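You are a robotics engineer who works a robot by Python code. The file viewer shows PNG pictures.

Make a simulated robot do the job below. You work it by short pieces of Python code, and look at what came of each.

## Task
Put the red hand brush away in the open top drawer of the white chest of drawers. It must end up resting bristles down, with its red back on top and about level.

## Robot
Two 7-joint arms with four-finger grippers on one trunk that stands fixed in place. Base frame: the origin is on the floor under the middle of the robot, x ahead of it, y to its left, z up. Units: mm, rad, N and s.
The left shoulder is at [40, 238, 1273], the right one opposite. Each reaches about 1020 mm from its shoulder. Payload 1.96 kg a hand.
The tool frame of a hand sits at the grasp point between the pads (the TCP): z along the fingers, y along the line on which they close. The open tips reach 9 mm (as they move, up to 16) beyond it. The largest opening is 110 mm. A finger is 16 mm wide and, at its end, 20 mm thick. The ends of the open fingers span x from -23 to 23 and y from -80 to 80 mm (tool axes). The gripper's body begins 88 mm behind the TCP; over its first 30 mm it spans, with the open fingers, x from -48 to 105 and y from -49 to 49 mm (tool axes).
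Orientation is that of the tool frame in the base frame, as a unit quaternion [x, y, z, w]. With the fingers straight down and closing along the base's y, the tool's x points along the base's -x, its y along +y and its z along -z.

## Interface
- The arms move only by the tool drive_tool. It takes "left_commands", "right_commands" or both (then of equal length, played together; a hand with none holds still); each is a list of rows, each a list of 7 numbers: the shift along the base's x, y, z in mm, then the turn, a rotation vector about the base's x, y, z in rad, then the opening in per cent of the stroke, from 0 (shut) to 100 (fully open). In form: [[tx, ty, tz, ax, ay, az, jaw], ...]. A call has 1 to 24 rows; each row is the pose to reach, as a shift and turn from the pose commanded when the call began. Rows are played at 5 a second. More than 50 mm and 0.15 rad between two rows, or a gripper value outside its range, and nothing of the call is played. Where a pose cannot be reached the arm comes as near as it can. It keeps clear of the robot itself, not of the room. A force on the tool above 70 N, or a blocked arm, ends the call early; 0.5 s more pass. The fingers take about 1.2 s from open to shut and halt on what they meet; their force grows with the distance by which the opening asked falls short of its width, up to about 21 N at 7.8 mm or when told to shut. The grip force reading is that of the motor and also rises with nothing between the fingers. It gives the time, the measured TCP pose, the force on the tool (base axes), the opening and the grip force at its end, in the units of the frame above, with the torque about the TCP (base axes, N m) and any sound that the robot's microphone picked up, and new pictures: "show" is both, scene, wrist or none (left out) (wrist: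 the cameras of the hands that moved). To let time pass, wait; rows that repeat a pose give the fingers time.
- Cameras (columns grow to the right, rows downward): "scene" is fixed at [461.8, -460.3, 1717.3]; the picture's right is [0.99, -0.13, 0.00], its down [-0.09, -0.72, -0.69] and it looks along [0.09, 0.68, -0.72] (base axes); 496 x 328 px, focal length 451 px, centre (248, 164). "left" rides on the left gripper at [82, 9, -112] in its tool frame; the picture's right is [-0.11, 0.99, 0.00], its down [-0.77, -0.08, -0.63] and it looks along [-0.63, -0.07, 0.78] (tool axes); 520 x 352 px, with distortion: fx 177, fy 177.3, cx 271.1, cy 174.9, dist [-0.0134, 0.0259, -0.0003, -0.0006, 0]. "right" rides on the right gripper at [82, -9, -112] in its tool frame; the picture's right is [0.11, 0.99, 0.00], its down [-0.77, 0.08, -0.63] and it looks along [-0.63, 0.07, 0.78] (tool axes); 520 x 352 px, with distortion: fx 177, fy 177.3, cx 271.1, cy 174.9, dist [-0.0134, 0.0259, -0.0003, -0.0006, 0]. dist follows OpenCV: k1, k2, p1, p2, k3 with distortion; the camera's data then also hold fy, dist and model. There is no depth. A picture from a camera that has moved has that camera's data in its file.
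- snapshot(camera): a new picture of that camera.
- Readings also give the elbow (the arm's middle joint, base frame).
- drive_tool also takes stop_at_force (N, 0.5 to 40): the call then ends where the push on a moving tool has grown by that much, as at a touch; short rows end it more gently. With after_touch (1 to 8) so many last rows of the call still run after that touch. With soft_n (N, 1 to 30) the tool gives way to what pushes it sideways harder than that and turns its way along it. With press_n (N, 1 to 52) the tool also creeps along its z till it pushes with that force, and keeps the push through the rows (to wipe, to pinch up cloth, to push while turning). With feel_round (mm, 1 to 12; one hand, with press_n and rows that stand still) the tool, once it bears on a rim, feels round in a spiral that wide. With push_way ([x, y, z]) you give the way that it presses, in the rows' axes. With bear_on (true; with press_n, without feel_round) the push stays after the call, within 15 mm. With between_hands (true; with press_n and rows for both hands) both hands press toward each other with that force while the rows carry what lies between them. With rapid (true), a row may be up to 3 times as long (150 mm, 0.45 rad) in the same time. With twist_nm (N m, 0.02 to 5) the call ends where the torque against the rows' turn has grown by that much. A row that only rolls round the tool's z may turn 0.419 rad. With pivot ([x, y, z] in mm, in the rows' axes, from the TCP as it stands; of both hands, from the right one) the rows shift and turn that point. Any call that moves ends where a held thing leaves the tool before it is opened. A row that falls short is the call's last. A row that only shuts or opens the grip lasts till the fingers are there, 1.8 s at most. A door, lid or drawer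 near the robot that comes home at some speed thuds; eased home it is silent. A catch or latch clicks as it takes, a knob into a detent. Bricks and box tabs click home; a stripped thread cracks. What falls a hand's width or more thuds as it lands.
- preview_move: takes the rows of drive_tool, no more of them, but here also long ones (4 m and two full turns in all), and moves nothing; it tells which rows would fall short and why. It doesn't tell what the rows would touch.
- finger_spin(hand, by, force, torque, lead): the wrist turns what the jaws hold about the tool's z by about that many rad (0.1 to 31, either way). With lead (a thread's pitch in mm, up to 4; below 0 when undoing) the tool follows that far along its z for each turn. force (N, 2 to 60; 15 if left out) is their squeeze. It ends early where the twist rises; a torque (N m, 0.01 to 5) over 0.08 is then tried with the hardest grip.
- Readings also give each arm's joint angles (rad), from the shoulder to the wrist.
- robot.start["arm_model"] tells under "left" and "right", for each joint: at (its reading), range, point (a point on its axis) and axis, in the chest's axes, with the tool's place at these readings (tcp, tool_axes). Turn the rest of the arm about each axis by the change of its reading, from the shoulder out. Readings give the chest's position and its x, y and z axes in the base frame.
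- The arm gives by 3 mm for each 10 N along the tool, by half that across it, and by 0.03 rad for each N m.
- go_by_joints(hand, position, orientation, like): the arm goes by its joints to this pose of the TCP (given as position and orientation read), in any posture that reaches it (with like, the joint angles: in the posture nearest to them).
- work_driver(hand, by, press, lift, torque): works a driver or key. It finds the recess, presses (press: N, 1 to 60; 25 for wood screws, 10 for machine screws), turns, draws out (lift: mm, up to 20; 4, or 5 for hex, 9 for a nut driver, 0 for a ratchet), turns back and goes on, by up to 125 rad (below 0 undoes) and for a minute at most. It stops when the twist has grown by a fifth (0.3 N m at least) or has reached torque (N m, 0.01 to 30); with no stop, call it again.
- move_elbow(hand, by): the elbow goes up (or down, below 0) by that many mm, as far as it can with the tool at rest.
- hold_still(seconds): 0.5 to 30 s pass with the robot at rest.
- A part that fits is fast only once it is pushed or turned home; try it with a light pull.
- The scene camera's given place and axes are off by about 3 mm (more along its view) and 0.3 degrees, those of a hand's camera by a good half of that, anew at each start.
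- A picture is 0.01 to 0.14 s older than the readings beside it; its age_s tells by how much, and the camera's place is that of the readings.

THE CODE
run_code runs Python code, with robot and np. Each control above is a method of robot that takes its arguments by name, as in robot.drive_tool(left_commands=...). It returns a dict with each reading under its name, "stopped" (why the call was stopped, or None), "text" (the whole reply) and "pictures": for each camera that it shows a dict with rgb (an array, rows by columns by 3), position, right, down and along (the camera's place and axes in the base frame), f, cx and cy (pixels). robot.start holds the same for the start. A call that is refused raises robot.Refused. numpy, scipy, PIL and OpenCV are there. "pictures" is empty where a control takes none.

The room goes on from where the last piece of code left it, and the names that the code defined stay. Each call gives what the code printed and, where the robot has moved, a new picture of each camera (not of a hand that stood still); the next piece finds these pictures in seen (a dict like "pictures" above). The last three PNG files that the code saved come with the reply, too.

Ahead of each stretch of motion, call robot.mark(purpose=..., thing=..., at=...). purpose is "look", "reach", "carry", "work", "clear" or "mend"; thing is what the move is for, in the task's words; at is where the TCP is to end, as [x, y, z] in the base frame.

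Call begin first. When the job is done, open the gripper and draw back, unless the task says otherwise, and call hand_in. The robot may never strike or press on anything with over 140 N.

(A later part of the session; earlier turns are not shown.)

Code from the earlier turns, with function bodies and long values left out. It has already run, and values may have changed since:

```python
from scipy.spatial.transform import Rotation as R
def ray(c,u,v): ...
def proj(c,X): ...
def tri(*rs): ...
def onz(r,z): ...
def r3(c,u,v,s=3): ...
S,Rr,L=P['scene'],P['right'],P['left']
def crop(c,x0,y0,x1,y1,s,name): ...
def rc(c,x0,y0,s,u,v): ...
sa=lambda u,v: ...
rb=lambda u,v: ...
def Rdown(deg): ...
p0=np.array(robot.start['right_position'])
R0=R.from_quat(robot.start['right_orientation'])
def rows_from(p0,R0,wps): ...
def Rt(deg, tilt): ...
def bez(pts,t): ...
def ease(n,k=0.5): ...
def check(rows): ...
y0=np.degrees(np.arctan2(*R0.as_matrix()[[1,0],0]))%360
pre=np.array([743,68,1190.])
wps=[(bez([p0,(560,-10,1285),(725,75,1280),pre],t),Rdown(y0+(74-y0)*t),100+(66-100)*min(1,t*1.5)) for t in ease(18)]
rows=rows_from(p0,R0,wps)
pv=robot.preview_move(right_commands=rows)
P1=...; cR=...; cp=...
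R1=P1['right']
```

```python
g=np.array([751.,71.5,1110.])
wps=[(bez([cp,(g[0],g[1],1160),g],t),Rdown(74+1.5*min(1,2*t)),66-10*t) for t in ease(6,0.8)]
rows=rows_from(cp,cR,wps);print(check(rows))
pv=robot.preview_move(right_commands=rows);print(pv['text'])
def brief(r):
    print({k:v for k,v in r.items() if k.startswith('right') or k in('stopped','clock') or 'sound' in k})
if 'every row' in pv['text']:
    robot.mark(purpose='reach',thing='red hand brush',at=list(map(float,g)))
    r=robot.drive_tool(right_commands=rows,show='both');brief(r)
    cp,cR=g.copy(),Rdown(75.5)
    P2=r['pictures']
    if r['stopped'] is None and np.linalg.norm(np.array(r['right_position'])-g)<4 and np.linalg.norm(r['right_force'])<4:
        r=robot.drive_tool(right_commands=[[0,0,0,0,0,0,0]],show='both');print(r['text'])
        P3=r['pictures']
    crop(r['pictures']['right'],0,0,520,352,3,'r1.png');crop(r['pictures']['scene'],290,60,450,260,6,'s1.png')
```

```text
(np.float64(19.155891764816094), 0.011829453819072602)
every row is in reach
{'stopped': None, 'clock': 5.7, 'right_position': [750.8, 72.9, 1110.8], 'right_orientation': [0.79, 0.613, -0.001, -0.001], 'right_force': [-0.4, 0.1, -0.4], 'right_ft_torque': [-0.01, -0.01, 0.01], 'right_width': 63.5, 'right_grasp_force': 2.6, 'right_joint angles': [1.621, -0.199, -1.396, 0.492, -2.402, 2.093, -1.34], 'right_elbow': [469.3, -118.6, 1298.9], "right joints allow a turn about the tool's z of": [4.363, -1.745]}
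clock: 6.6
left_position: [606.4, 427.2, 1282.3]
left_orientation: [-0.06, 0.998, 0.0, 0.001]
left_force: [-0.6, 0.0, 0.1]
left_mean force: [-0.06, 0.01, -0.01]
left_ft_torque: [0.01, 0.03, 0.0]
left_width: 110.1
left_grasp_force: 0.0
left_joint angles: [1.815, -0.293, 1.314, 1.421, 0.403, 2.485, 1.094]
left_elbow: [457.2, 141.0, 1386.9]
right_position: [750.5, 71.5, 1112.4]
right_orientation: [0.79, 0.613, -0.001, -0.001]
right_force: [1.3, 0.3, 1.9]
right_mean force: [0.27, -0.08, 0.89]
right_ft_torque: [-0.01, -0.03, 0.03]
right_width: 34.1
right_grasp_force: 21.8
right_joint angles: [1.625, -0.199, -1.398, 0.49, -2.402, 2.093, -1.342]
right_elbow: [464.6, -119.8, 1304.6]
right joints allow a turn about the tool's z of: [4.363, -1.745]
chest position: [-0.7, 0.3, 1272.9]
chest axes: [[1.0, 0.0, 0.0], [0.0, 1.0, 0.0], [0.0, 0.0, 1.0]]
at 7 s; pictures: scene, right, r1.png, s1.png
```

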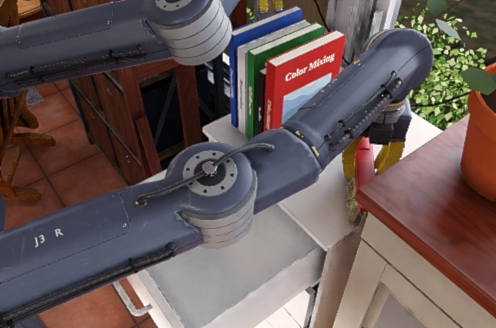

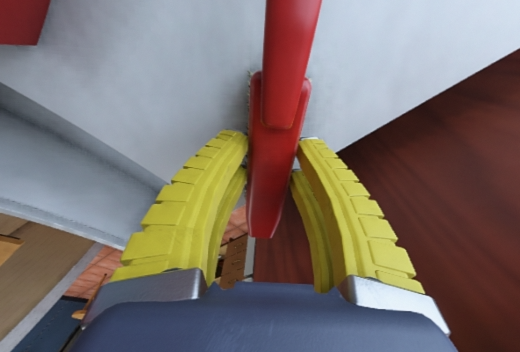

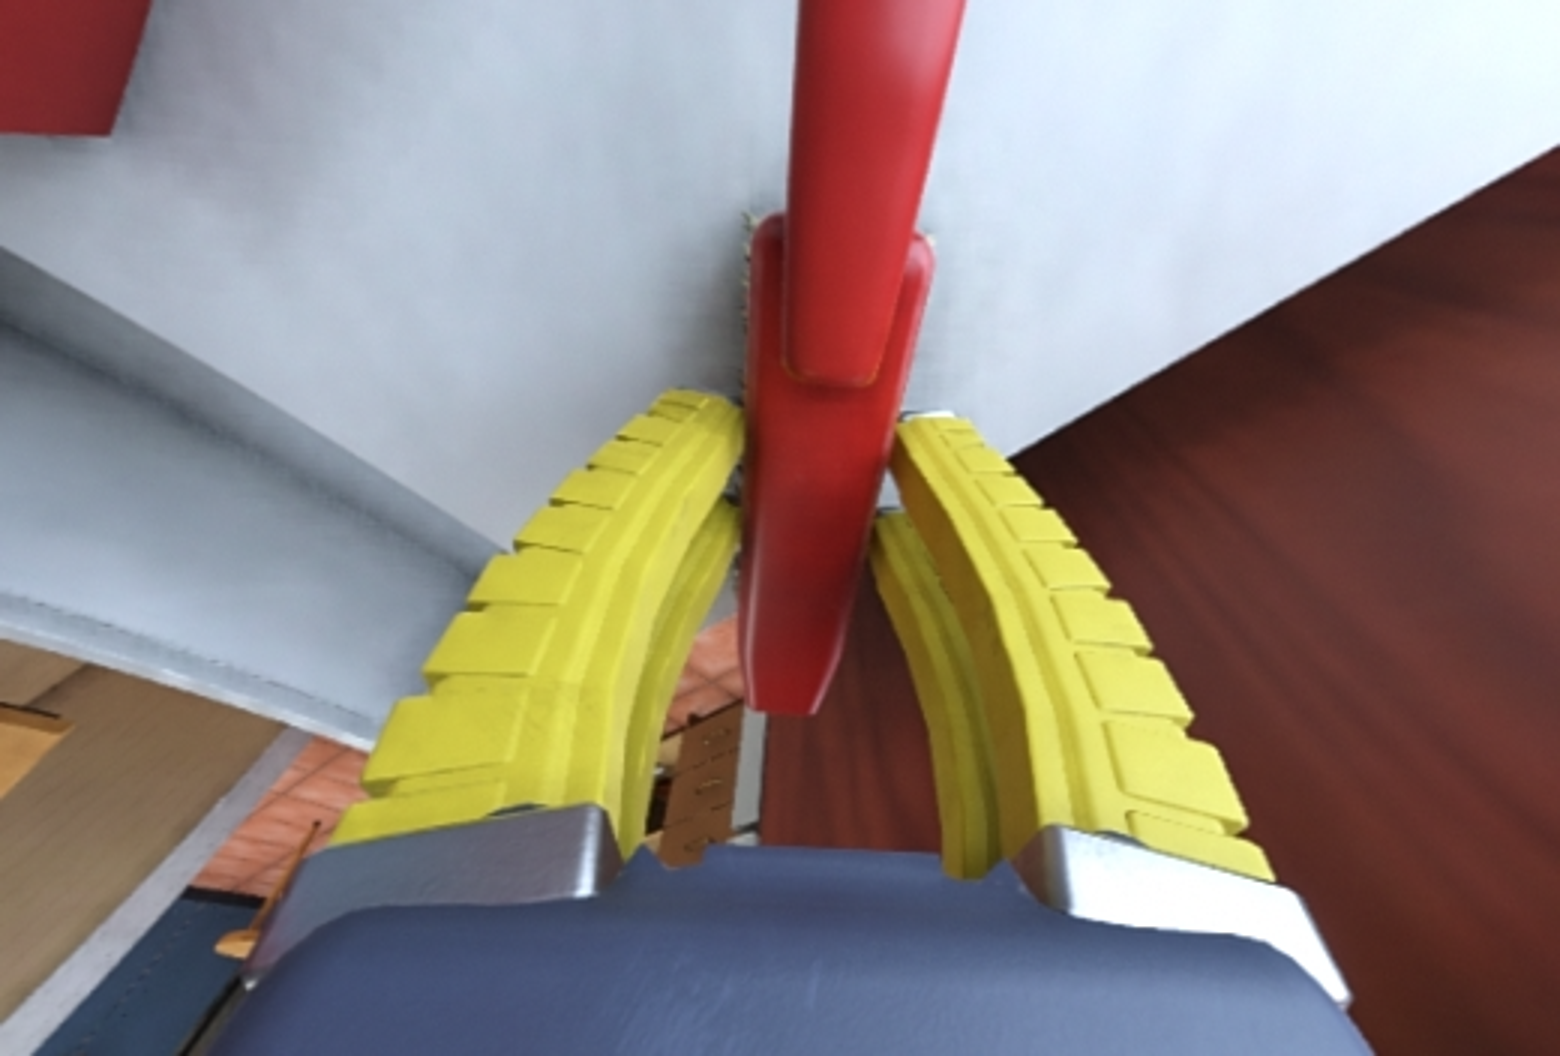

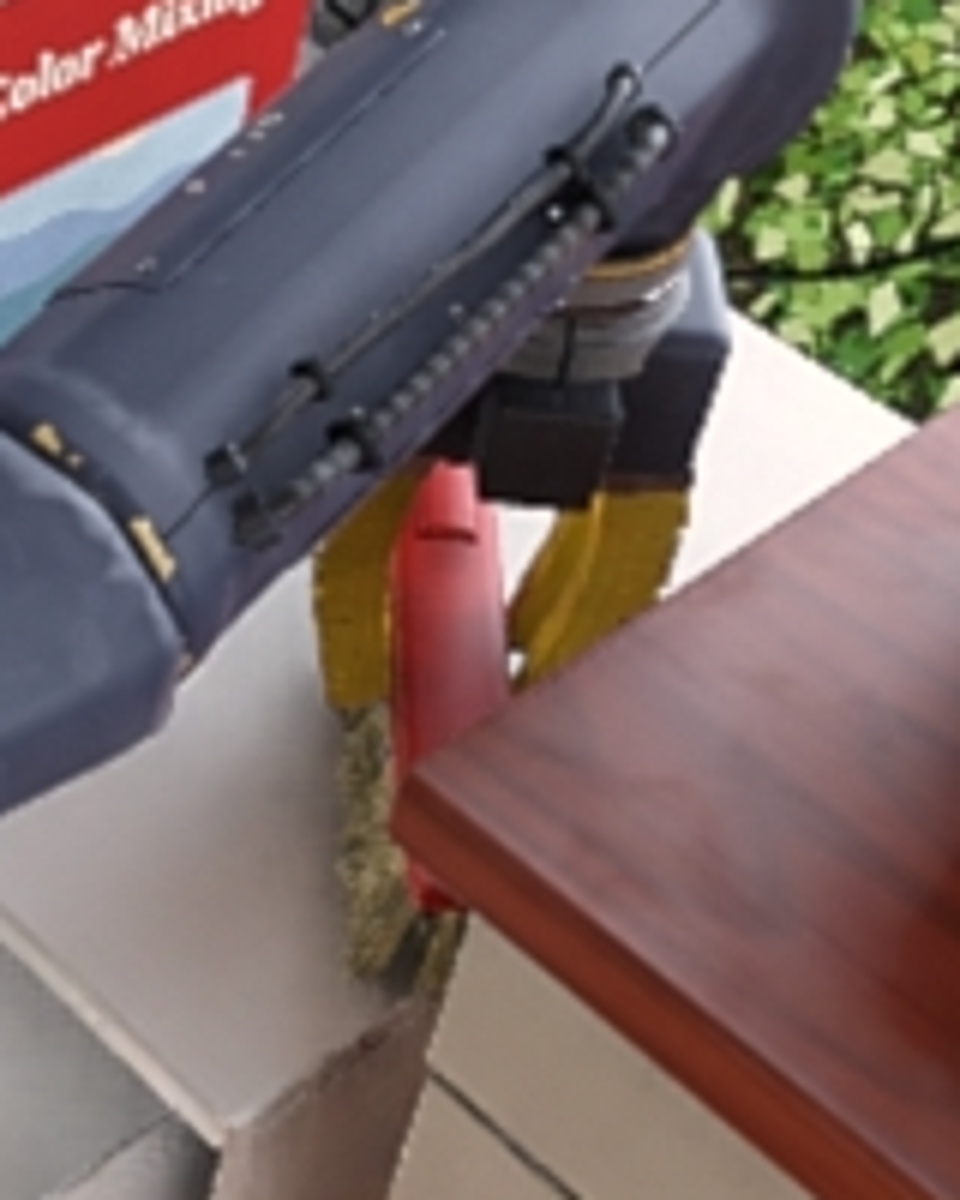

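```python
from scipy.interpolate import PchipInterpolator
O=np.array([652,-55.]);U=np.array([.861,.509]);W=np.array([-.509,.861])
toB=lambda u,w,z: np.array([*(O+u*U+w*W),z])
toC=lambda p: np.array([(np.array(p[:2])-O)@U,(np.array(p[:2])-O)@W,p[2]])
c0=toC(cp);print(c0)
K=np.array([[*c0,75.5],[142,61,1131,75.5],[105,63,1141,75],[20,65,1142,74],[-55,74,1142,74],[-108,104,1135,79],[-130,142,1118,86.5],[-133,157,1095,88.6]])
s=np.r_[0,np.cumsum(np.linalg.norm(np.diff(K[:,:3],axis=0),axis=1))];f=PchipInterpolator(s/s[-1],K)
def outline(q):
    a=np.radians(q[3]-30.6);x=np.array([np.cos(a),np.sin(a)]);y=np.array([-x[1],x[0]])
    pts=[(t,sg*26) for t in np.linspace(-100,68,20) for sg in(-1,1)]+[(t,sg*11) for t in np.linspace(68,186,20) for sg in(-1,1)]
    return np.array([q[:2]+a*x+b*y for a,b in pts])
T=ease(18,0.8)
for t in T:
    q=f(t);o=outline(q)
    db=np.hypot(np.maximum(60-o[:,0],0),np.maximum(222-o[:,1],0)).min()
    ds=np.hypot(np.maximum(-3-o[:,0],0),np.maximum(o[:,1]+38,0)).min()
    print(q,toB(*q[:3]),'books %.0f sideboard %.0f'%(db,ds),o.min(0),o.max(0))
wps=[(toB(*f(t)[:3]),Rdown(f(t)[3]),0) for t in T]
rows=rows_from(cp,cR,wps);print(check(rows))
ext=rows_from(cp,cR,[(toB(-133,160,z),Rdown(88.6),0) for z in (1050,1000,940,1100)])
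print(robot.preview_move(right_commands=rows+ext)['text'])
print('sideboard side',toC(tri(r3(S,1088,718),r3(Rr,783,685))[0]),toC(tri(r3(S,1088,718),r3(Rr,783,685),r3(R1,789,665))[0]))
```

```text
[ 149.627   58.526 1110.   ]
[ 148.365   59.364 1117.589   75.5  ] [ 749.526   71.63  1117.589] books 24 sideboard 8 [ 59.178 -29.64 ] [287.88  198.447]
[ 144.206   60.605 1128.268   75.5  ] [ 745.314   70.582 1128.268] books 22 sideboard 10 [ 55.02  -28.398] [283.722 199.689]
[ 134.476   61.708 1135.199   75.433] [ 736.375   66.579 1135.199] books 21 sideboard 11 [ 45.228 -27.235] [274.136 200.646]
[ 114.409   62.665 1140.184   75.133] [ 718.609   57.188 1140.184] books 21 sideboard 12 [ 24.89  -26.001] [254.712 200.952]
[  92.255   63.375 1141.299   74.822] [ 699.174   46.523 1141.299] books 21 sideboard 13 [  2.457 -25.002] [233.222 200.982]
[  68.116   63.848 1141.705   74.448] [ 678.149   34.644 1141.705] books 21 sideboard 14 [-22.013 -24.178] [209.875 200.633]
[  42.023   64.33  1141.941   74.114] [ 655.438   21.778 1141.941] books 22 sideboard 17 [-48.4   -23.378] [184.486 200.373]
[  14.871   65.233 1142.      74.   ] [ 631.601    8.735 1142.   ] books 21 sideboard 37 [-75.65  -22.367] [157.572 201.023]
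[ -13.202   67.461 1142.      74.   ] [ 606.295   -3.636 1142.   ] books 19 sideboard 58 [-103.724  -20.139] [129.499 203.251]
[ -40.791   71.284 1142.      74.   ] [ 580.595  -14.387 1142.   ] books 15 sideboard 79 [-131.313  -16.315] [101.909 207.075]
[ -66.427   77.393 1141.629   74.298] [ 555.413  -22.176 1141.629] books 8 sideboard 101 [-156.689  -10.49 ] [ 75.648 213.846]
[ -90.589   89.878 1138.848   76.407] [ 528.255  -23.725 1138.848] books 15 sideboard 126 [-178.938    0.054] [ 46.955 230.907]
[-108.549  104.574 1134.834   79.103] [ 505.311  -20.213 1134.834] books 37 sideboard 148 [-194.281   12.448] [ 22.93  251.174]
[-121.126  122.143 1128.819   82.656] [ 485.54   -11.488 1128.819] books 58 sideboard 166 [-203.119   27.295] [  1.92  275.588]
[-128.799  138.196 1120.766   85.854] [ 470.762   -1.572 1120.766] books 74 sideboard 178 [-207.157   41.209] [-13.752 297.299]
[-131.557  147.972 1111.443   87.418] [ 463.411    5.441 1111.443] books 81 sideboard 183 [-208.048   50.048] [-20.552 309.661]
[-132.774  153.942 1101.459   88.249] [ 459.325    9.962 1101.459] books 84 sideboard 186 [-208.248   55.551] [-23.953 316.959]
[-133.   157.  1095.    88.6] [ 457.574   12.48  1095.   ] books 85 sideboard 188 [-208.041   58.417] [-25.106 320.566]
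(np.float64(28.167299031582274), 0.062003073450365716)
every row is in reach
sideboard side [  14.709  -48.028 1130.826] [  22.804  -50.337 1124.627]
at 7 s; pictures: scene
```

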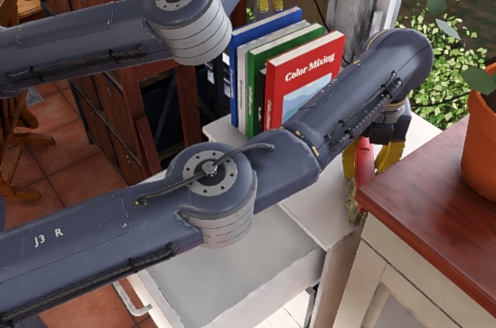

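```python
K=np.array([[*c0,75.5],[142,59,1131,75.5],[105,60,1141,74.5],[20,60,1142,74],[-60,64,1142,74],[-112,95,1137,78.5],[-130,140,1121,86.5],[-133,157,1098,88.6]])
s=np.r_[0,np.cumsum(np.linalg.norm(np.diff(K[:,:3],axis=0),axis=1))];f=PchipInterpolator(s/s[-1],K)
db=min(np.hypot(np.maximum(60-o[:,0],0),np.maximum(222-o[:,1],0)).min() for o in (outline(f(t)) for t in np.linspace(0,1,200)))
print('books',db)
wps=[(toB(*f(t)[:3]),Rdown(f(t)[3]),0) for t in T]
rows=rows_from(cp,cR,wps);print(check(rows))
pv=robot.preview_move(right_commands=rows);print(pv['text'])
if 'every row' in pv['text'] and db>20:
    robot.mark(purpose='carry',thing='red hand brush',at=list(map(float,toB(-133,158,946))))
    r=robot.drive_tool(right_commands=rows,show='both');print(r['text'])
    cp,cR=wps[-1][0],wps[-1][1]
    P4=r['pictures']
    crop(P4['right'],0,0,520,352,3,'r1.png');crop(P4['scene'],0,0,496,328,3,'s1.png')
```

```text
books 19.224752577264663
(np.float64(29.05182706858628), 0.06532212809534879)
every row is in reach
at 7 s; pictures: scene
```

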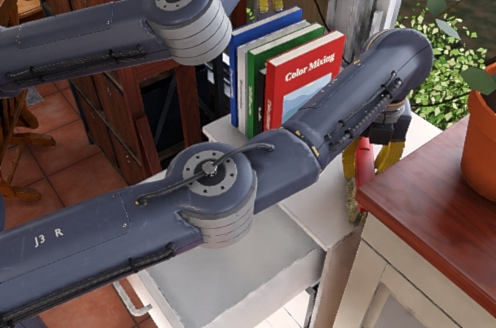

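```python
robot.mark(purpose='carry',thing='red hand brush',at=list(map(float,toB(-133,158,946))))
r=robot.drive_tool(right_commands=rows,show='both');print(r['text'])
cp,cR=wps[-1][0],wps[-1][1]
P4=r['pictures']
crop(P4['right'],0,0,520,352,3,'r1.png');crop(P4['scene'],0,0,496,328,3,'s1.png')
```

```text
clock: 10.6
left_position: [606.6, 427.3, 1282.1]
left_orientation: [-0.06, 0.998, 0.0, 0.001]
left_force: [0.3, 0.1, 0.0]
left_ft_torque: [0.0, -0.02, 0.04]
left_width: 110.1
left_grasp_force: 0.0
left_joint angles: [1.815, -0.293, 1.314, 1.421, 0.403, 2.485, 1.094]
left_elbow: [457.2, 141.0, 1386.9]
right_position: [458.9, 14.2, 1099.3]
right_orientation: [0.717, 0.697, 0.002, 0.001]
right_force: [-0.1, -0.5, -2.8]
right_ft_torque: [-0.03, 0.02, 0.0]
right_width: 33.0
right_grasp_force: 22.4
right_joint angles: [1.487, 0.258, -1.323, 1.991, -2.384, 2.281, -0.646]
right_elbow: [473.6, -323.8, 1246.8]
right joints allow a turn about the tool's z of: [4.014, -2.618]
chest position: [-0.6, 0.3, 1272.9]
chest axes: [[1.0, 0.0, -0.0001], [0.0, 1.0, 0.0], [0.0001, 0.0, 1.0]]
at 11 s; pictures: scene, right, r1.png, s1.png
```

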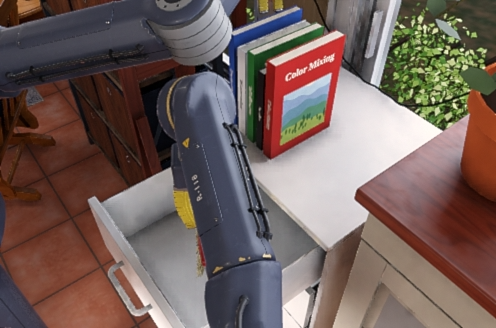

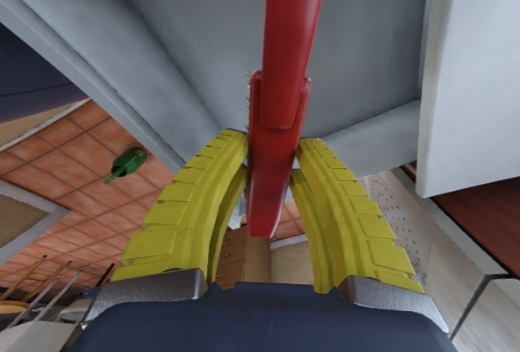

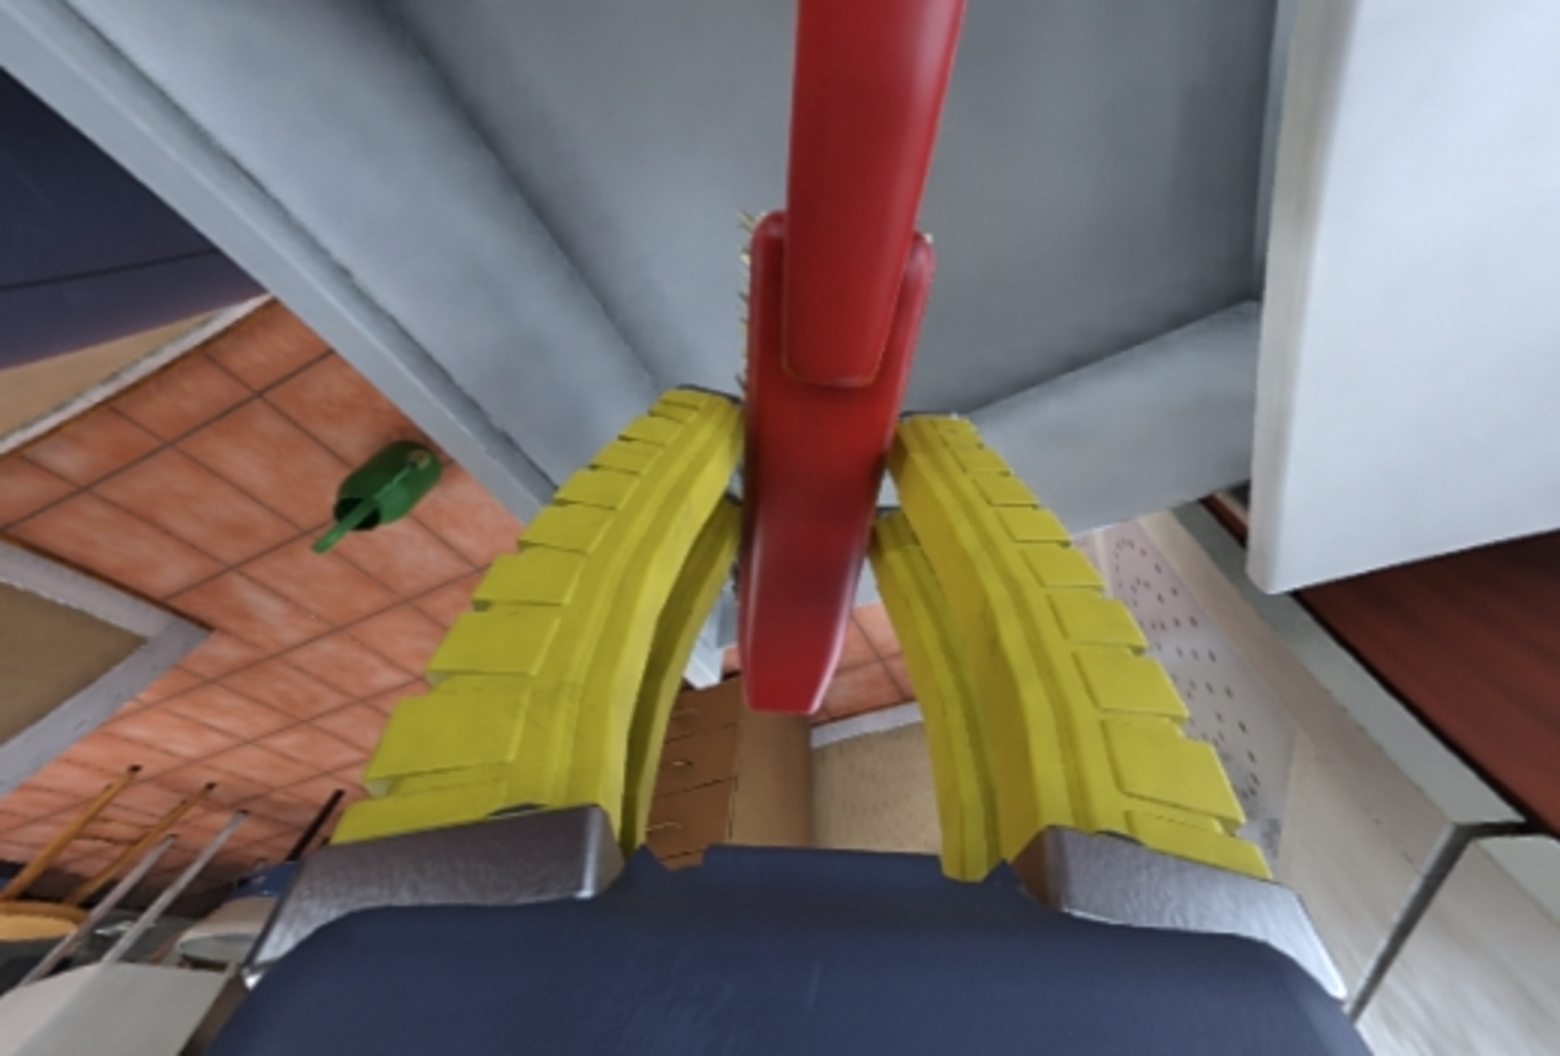

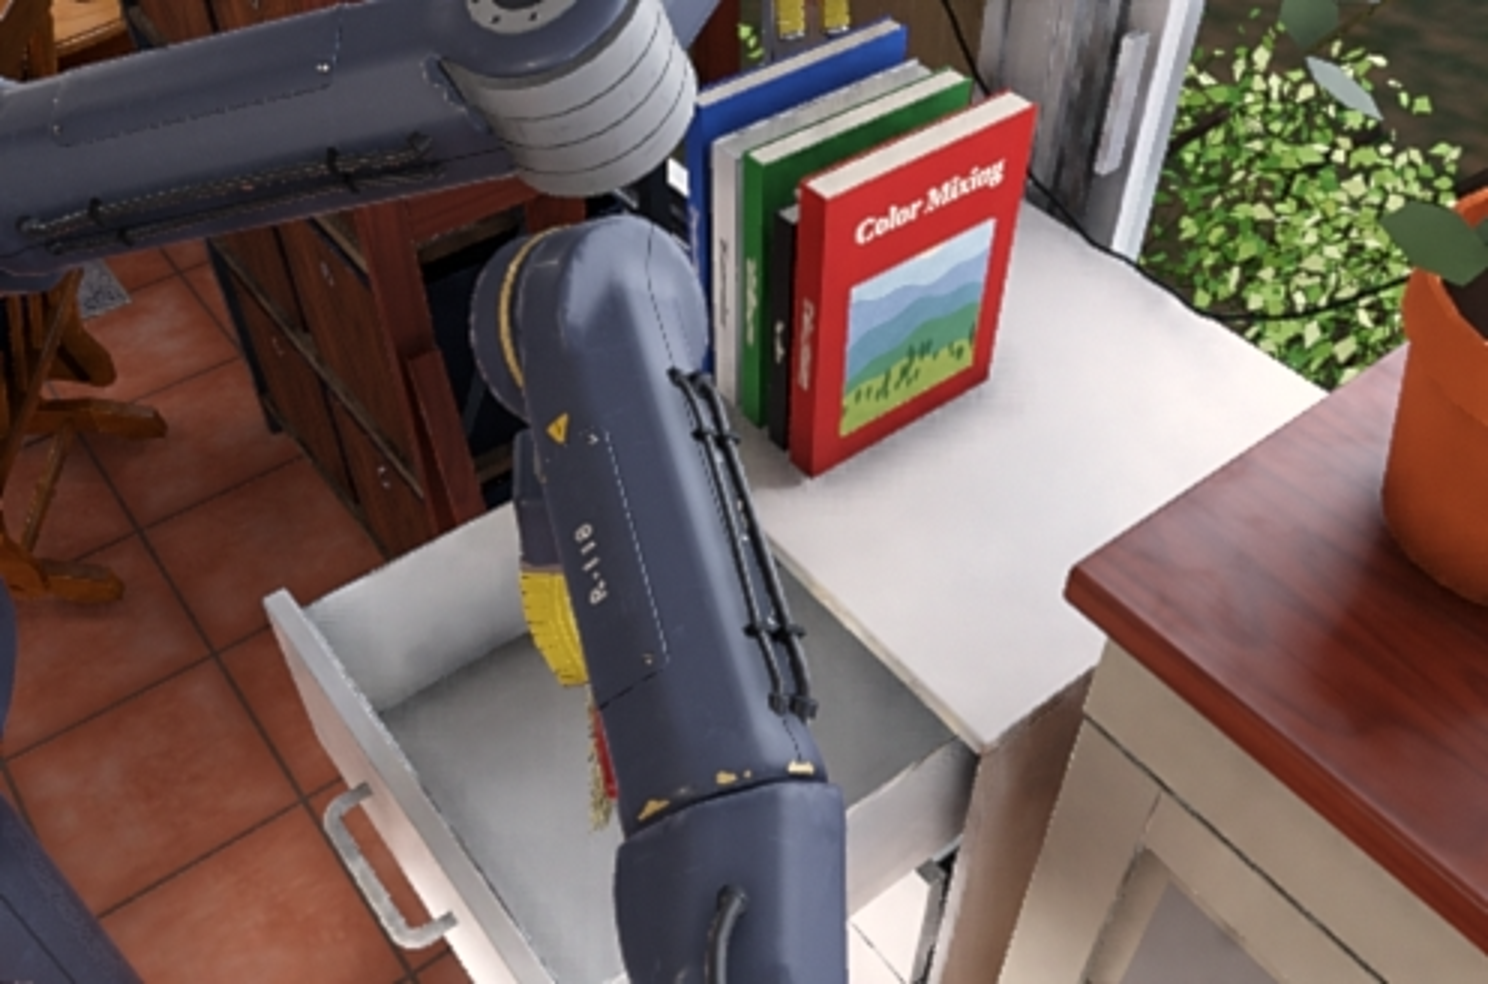

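```python
S4,R4=P4['scene'],P4['right']
X,e=tri(r3(S4,378,716),r3(R1,122,268),r3(Rr,1240,50));print('floor FL',toC(X),e)
X,e=tri(r3(R4,1252,298),r3(Rr,880,528));print('floor BR',toC(X),e)
for z in (890,900,910):
    print(z,'left floor edge',toC(onz(r3(S4,520,638),z)),toC(onz(r3(Rr,1200,320),z)),'right',toC(onz(r3(R4,1000,402),z)),'front',toC(onz(r3(R4,560,245),z)),toC(onz(r3(R1,300,385),z)))
for z in (1020,1030):
    print(z,'left top',toC(onz(r3(S4,510,505),z)),toC(onz(r3(Rr,1350,300),z)),'right top',toC(onz(r3(R4,1150,510),z)),toC(onz(r3(S4,900,780),z)),'front',toC(onz(r3(R4,340,268),z)),toC(onz(r3(S4,500,900),z)))
print('top front edge',toC(onz(r3(R4,1345,50),1060)),toC(onz(r3(R4,1280,590),1060)))
```

```text
floor FL [-236.015  350.445  894.618] [3.2, 0.8, 2.8]
floor BR [ 96.049  31.431 879.976] [1.1, 1.1]
890 left floor edge [-114.347  354.931  890.   ] [-57.553 353.994 890.   ] right [-54.719  36.611 890.   ] front [-249.036  235.419  890.   ] [-247.587  251.775  890.   ]
900 left floor edge [-117.438  347.593  900.   ] [-62.797 348.215 900.   ] right [-56.013  42.681 900.   ] front [-244.312  235.332  900.   ] [-236.9    248.656  900.   ]
910 left floor edge [-120.529  340.255  910.   ] [-68.04  342.436 910.   ] right [-57.307  48.751 910.   ] front [-239.588  235.245  910.   ] [-226.213  245.536  910.   ]
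1020 left top [ -98.109  365.112 1020.   ] [-109.706  361.796 1020.   ] right top [ -22.542   31.675 1020.   ] [ -32.55    30.067 1020.   ] front [-257.748  259.748 1020.   ] [-258.92   110.158 1020.   ]
1030 left top [-102.009  356.259 1030.   ] [-115.413  353.616 1030.   ] right top [ -26.376   42.091 1030.   ] [ -37.39    26.019 1030.   ] front [-249.389  258.342 1030.   ] [-260.513  104.963 1030.   ]
top front edge [   5.546  186.741 1060.   ] [   6.162    5.508 1060.   ]
at 11 s; pictures: none, as the robot has not moved
```

```python
e=toB(-137,159,962)
wps=[(bez([cp,(e[0],e[1],1030),e],t),cR,0) for t in ease(8,0.8)]
rows=rows_from(cp,cR,wps)
pv=robot.preview_move(right_commands=rows);print(pv['text'])
if 'every row' in pv['text']:
    robot.mark(purpose='carry',thing='red hand brush',at=list(map(float,toB(-137,159,943))))
    r=robot.drive_tool(right_commands=rows);brief(r)
    cp=e
    if r['stopped'] is None and np.linalg.norm(np.array(r['right_force'])-[0,0,-2])<3:
        r=robot.drive_tool(right_commands=[[0,0,-3.*i,0,0,0,0] for i in range(1,14)],stop_at_force=3,show='both');print(r['text'])
    P5=r['pictures']
    if P5: crop(P5['right'],0,0,520,352,3,'r1.png');crop(P5['scene'],0,0,496,328,3,'s1.png')
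```

```text
every row is in reach
{'stopped': None, 'clock': 12.6, 'right_position': [453.6, 13.1, 962.8], 'right_orientation': [0.718, 0.696, 0.001, 0.002], 'right_force': [-0.2, -0.7, -2.4], 'right_ft_torque': [-0.02, 0.02, -0.01], 'right_width': 33.0, 'right_grasp_force': 22.4, 'right_joint angles': [1.279, 0.281, -1.459, 1.991, -2.545, 2.117, -0.592], 'right_elbow': [456.9, -327.5, 1153.0], "right joints allow a turn about the tool's z of": [3.84, -2.793]}
clock: 15.5
left_position: [606.5, 427.3, 1282.2]
left_orientation: [-0.06, 0.998, 0.0, 0.001]
left_force: [0.4, 0.2, -0.4]
left_ft_torque: [-0.02, -0.04, -0.02]
left_width: 110.1
left_grasp_force: 0.1
left_joint angles: [1.815, -0.293, 1.314, 1.421, 0.403, 2.485, 1.094]
left_elbow: [457.2, 141.0, 1386.9]
right_position: [452.9, 13.4, 935.3]
right_orientation: [0.717, 0.697, 0.001, 0.001]
right_force: [0.6, -0.1, -2.0]
right_ft_torque: [-0.08, -0.03, -0.04]
right_width: 33.0
right_grasp_force: 22.4
right_joint angles: [1.271, 0.286, -1.525, 1.972, -2.527, 2.021, -0.546]
right_elbow: [456.5, -332.4, 1145.1]
right joints allow a turn about the tool's z of: [3.84, -2.793]
chest position: [-0.6, 0.3, 1272.9]
chest axes: [[1.0, 0.0, -0.0001], [0.0, 1.0, 0.0], [0.0001, 0.0, 1.0]]
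stopped in row 12 (right hand): the force on the tool changed by as much as was asked; the commanded pose now lies on the row's line, as far along as the tool got
at 15 s; pictures: scene, right, r1.png, s1.png
```

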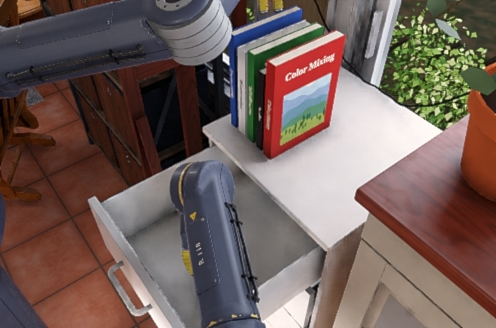

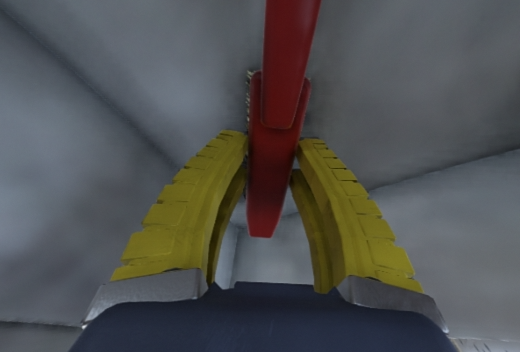

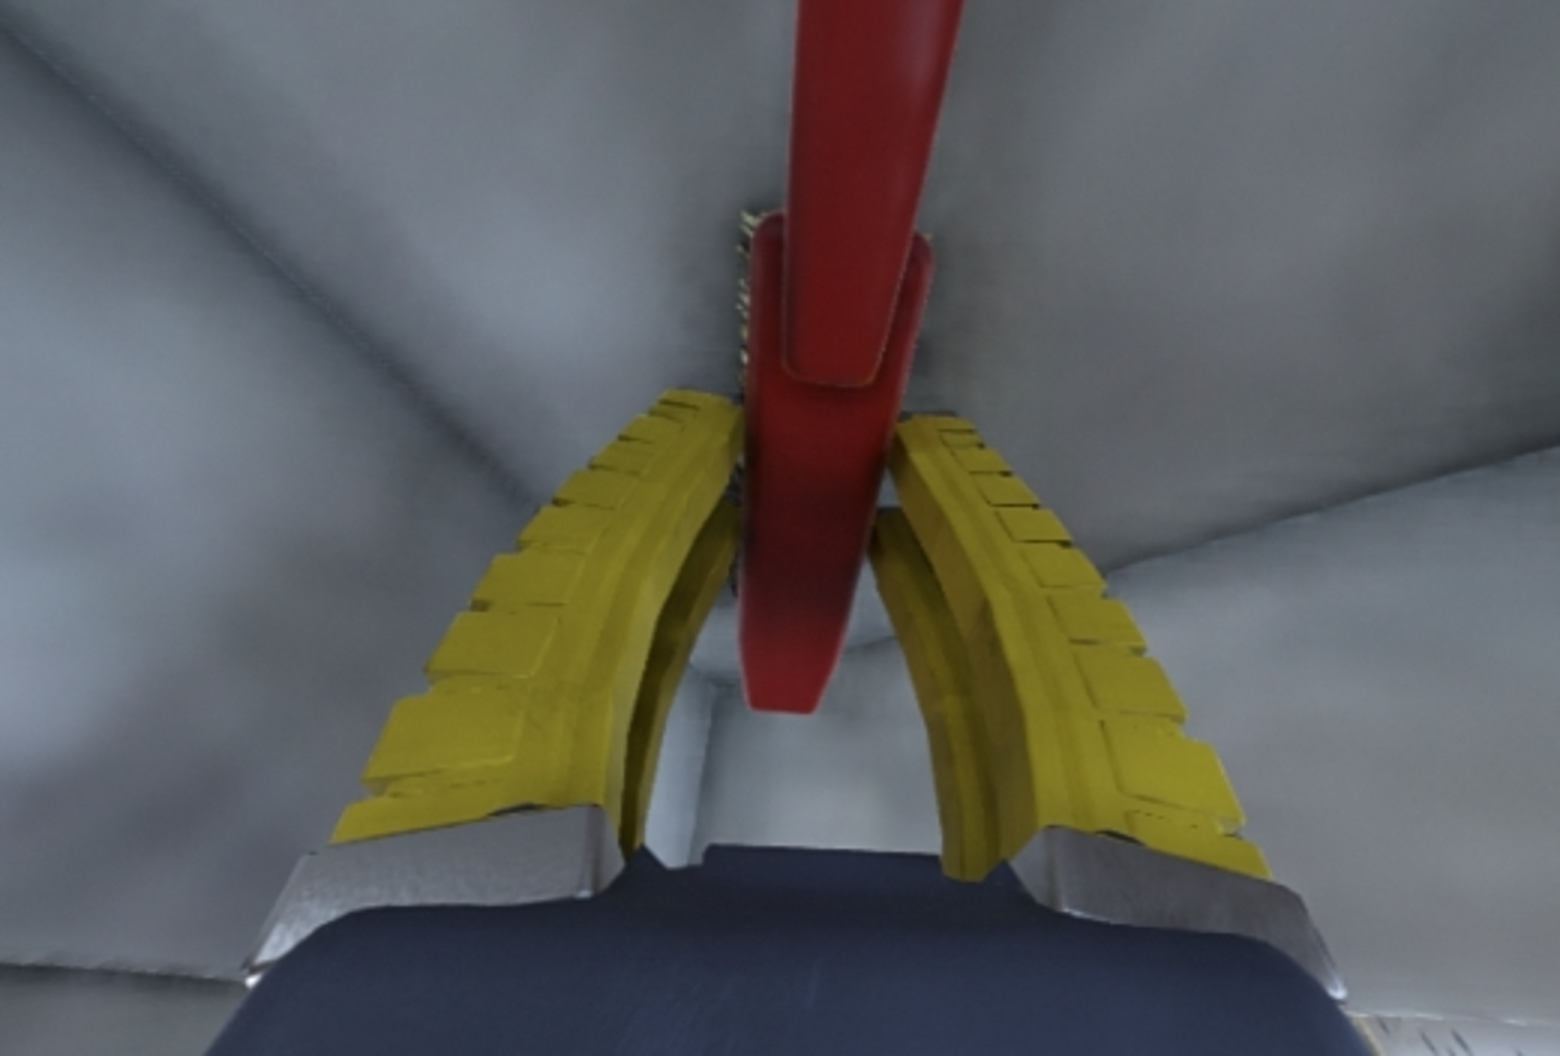

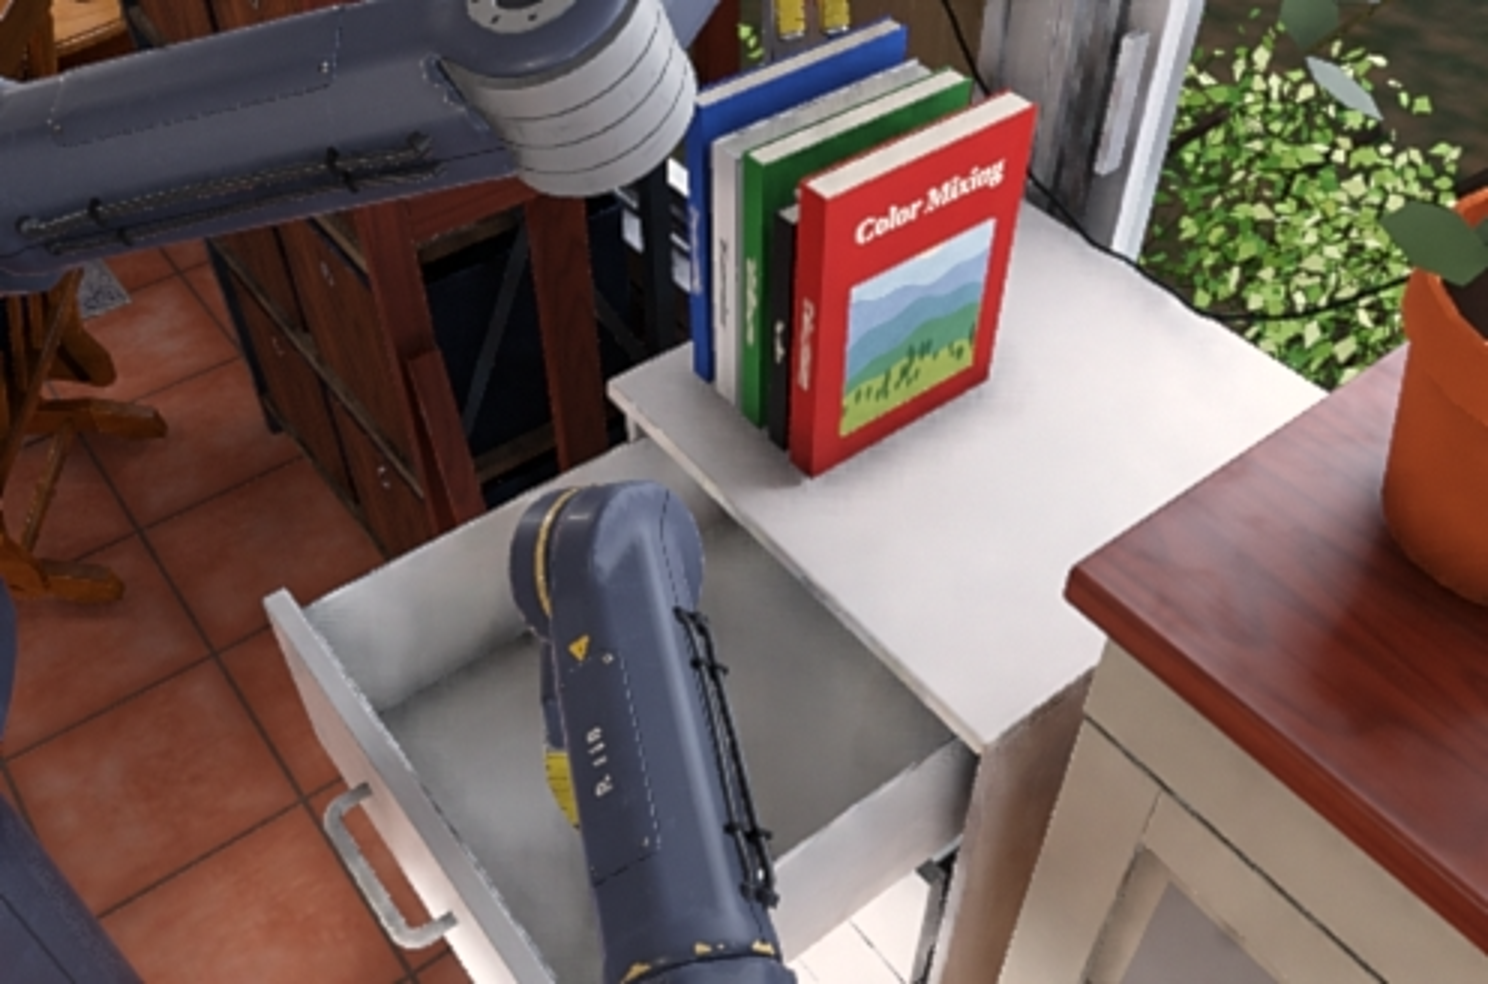

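```python
cp=np.array([cp[0],cp[1],935.])
end=np.array([425,-60,1165.])
robot.mark(purpose='clear',thing='red hand brush',at=list(map(float,end)))
r=robot.drive_tool(right_commands=[[0,0,-.7,0,0,0,j] for j in (24,30,36,46,58)],show='wrist');brief(r)
cp=cp+[0,0,-.7]
crop(r['pictures']['right'],0,0,520,352,2,'a.png')
if r['right_width']>52:
    wps=[(bez([cp,cp+[0,0,110],cp+[0,0,200],end],t),cR,58) for t in ease(10,0.8)]
    rows=rows_from(cp,cR,wps);print(check(rows))
    pv=robot.preview_move(right_commands=rows);print(pv['text'])
    if 'every row' in pv['text']:
        r=robot.drive_tool(right_commands=rows,show='both');print(r['text']);cp=end
        P6=r['pictures'];crop(P6['right'],0,0,520,352,3,'r1.png');crop(P6['scene'],0,0,496,328,3,'s1.png')
```

```text
{'stopped': None, 'clock': 17.6, 'right_position': [452.9, 13.5, 934.8], 'right_orientation': [0.716, 0.698, 0.001, 0.0], 'right_force': [-0.2, 0.9, -0.1], 'right_mean force': [0.03, 0.16, 0.01], 'right_ft_torque': [0.0, 0.0, 0.03], 'right_width': 65.5, 'right_grasp_force': 2.6, 'right_joint angles': [1.271, 0.286, -1.527, 1.972, -2.525, 2.018, -0.55], 'right_elbow': [456.5, -332.4, 1145.1], "right joints allow a turn about the tool's z of": [3.84, -2.793]}
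(np.float64(36.64664856758173), 0.0)
every row is in reach
clock: 20.0
left_position: [606.4, 427.2, 1282.4]
left_orientation: [-0.06, 0.998, 0.0, 0.001]
left_force: [-0.1, 0.2, 0.1]
left_ft_torque: [0.01, 0.01, 0.01]
left_width: 110.1
left_grasp_force: 0.1
left_joint angles: [1.815, -0.291, 1.314, 1.421, 0.403, 2.485, 1.094]
left_elbow: [457.2, 141.0, 1386.9]
right_position: [423.2, -60.2, 1163.9]
right_orientation: [0.715, 0.699, 0.002, 0.001]
right_force: [-0.2, -0.5, 0.2]
right_ft_torque: [0.02, 0.0, -0.05]
right_width: 65.5
right_grasp_force: 2.3
right_joint angles: [1.62, 0.426, -1.269, 2.155, -2.183, 2.281, -0.614]
right_elbow: [453.4, -393.4, 1302.8]
right joints allow a turn about the tool's z of: [4.014, -2.443]
chest position: [-0.8, 0.2, 1272.9]
chest axes: [[1.0, 0.0, 0.0], [0.0, 1.0, 0.0001], [0.0, -0.0001, 1.0]]
at 20 s; pictures: scene, right, a.png, r1.png, s1.png
```

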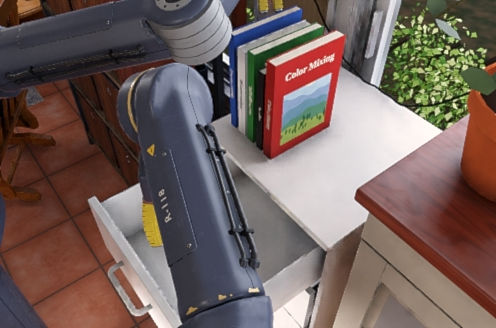

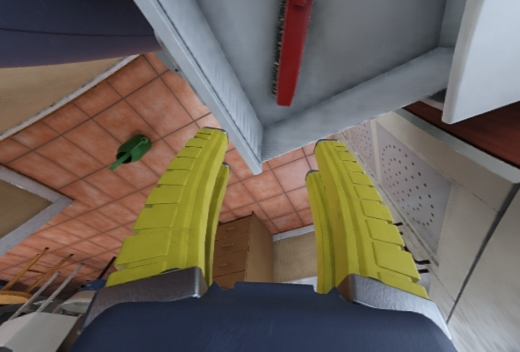

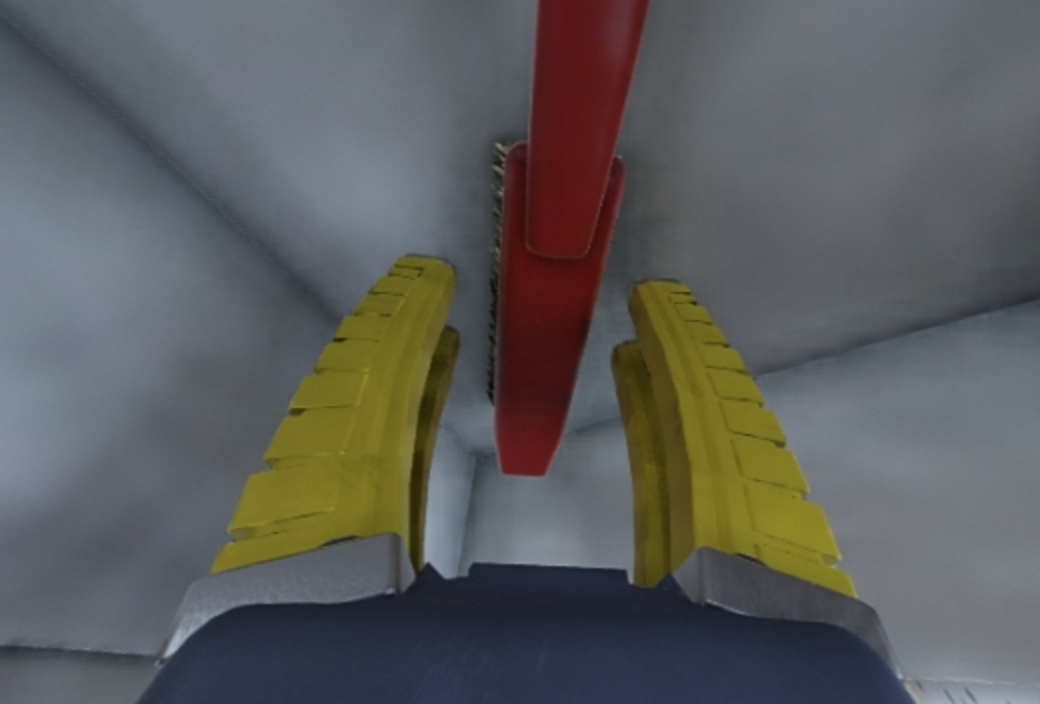

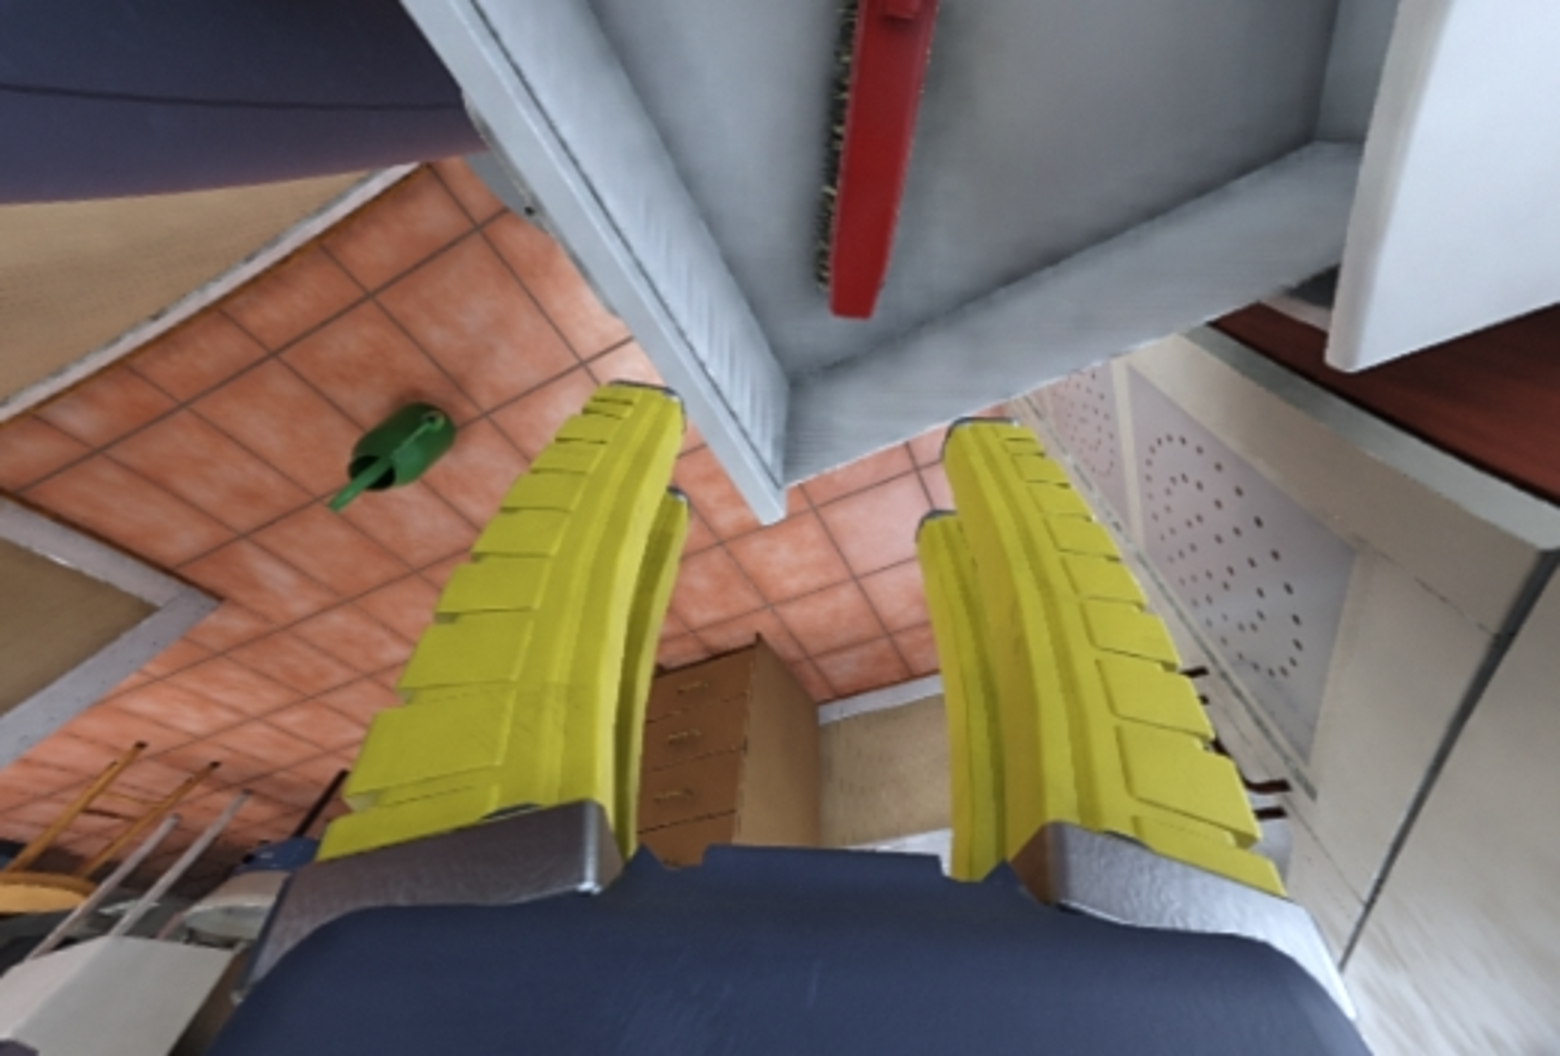

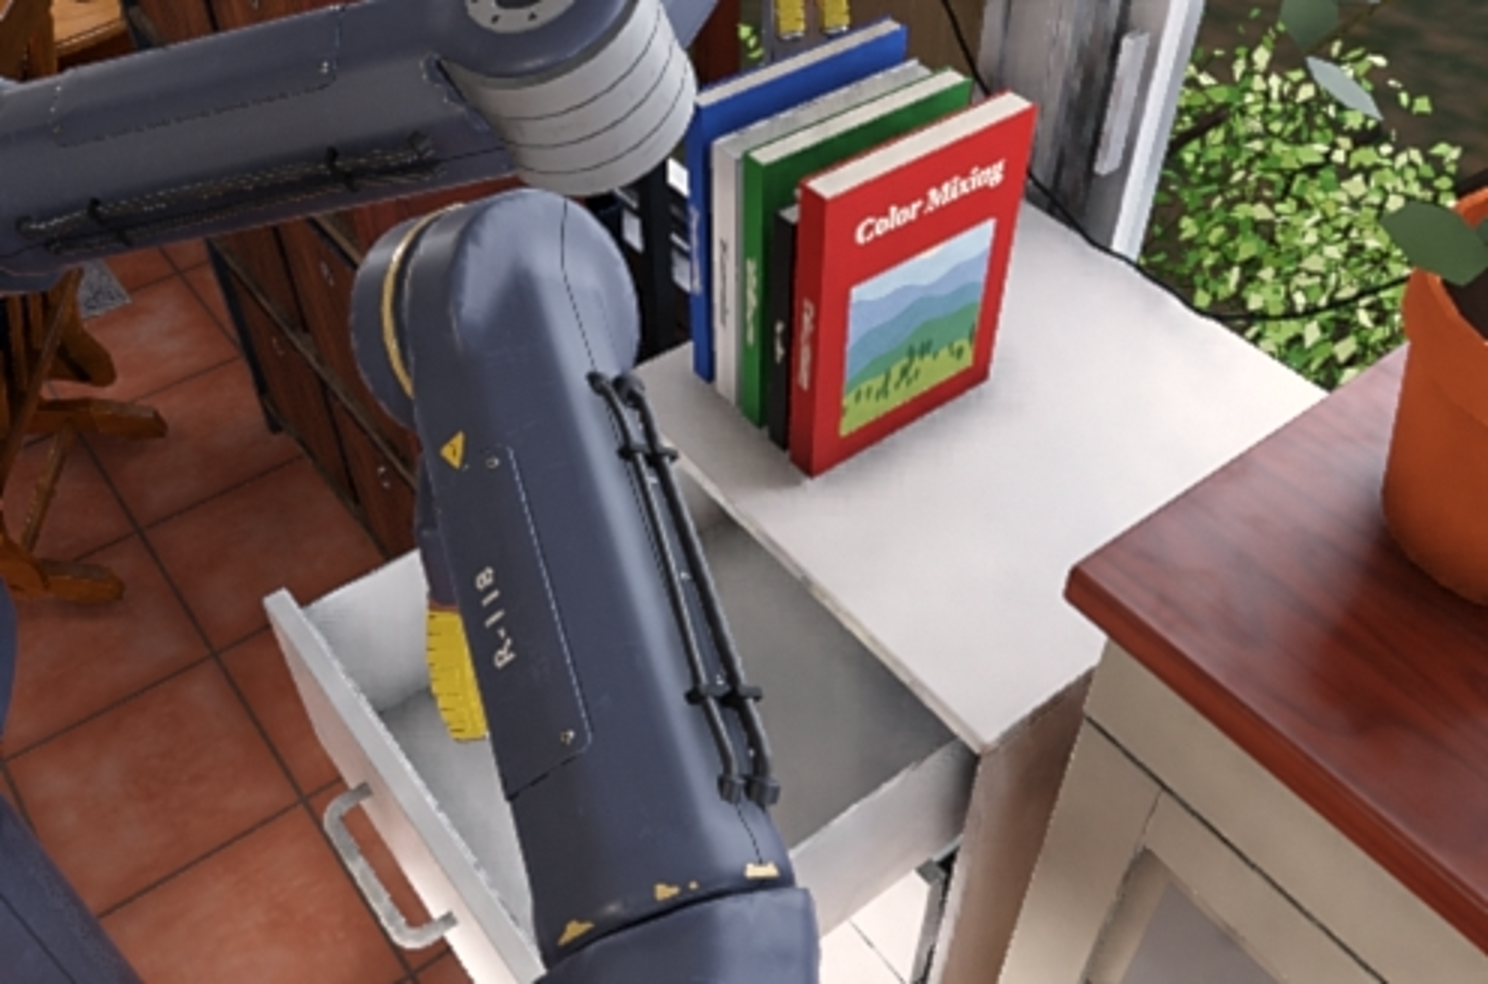

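Request:
hand_in()

```text
Handed in.
```

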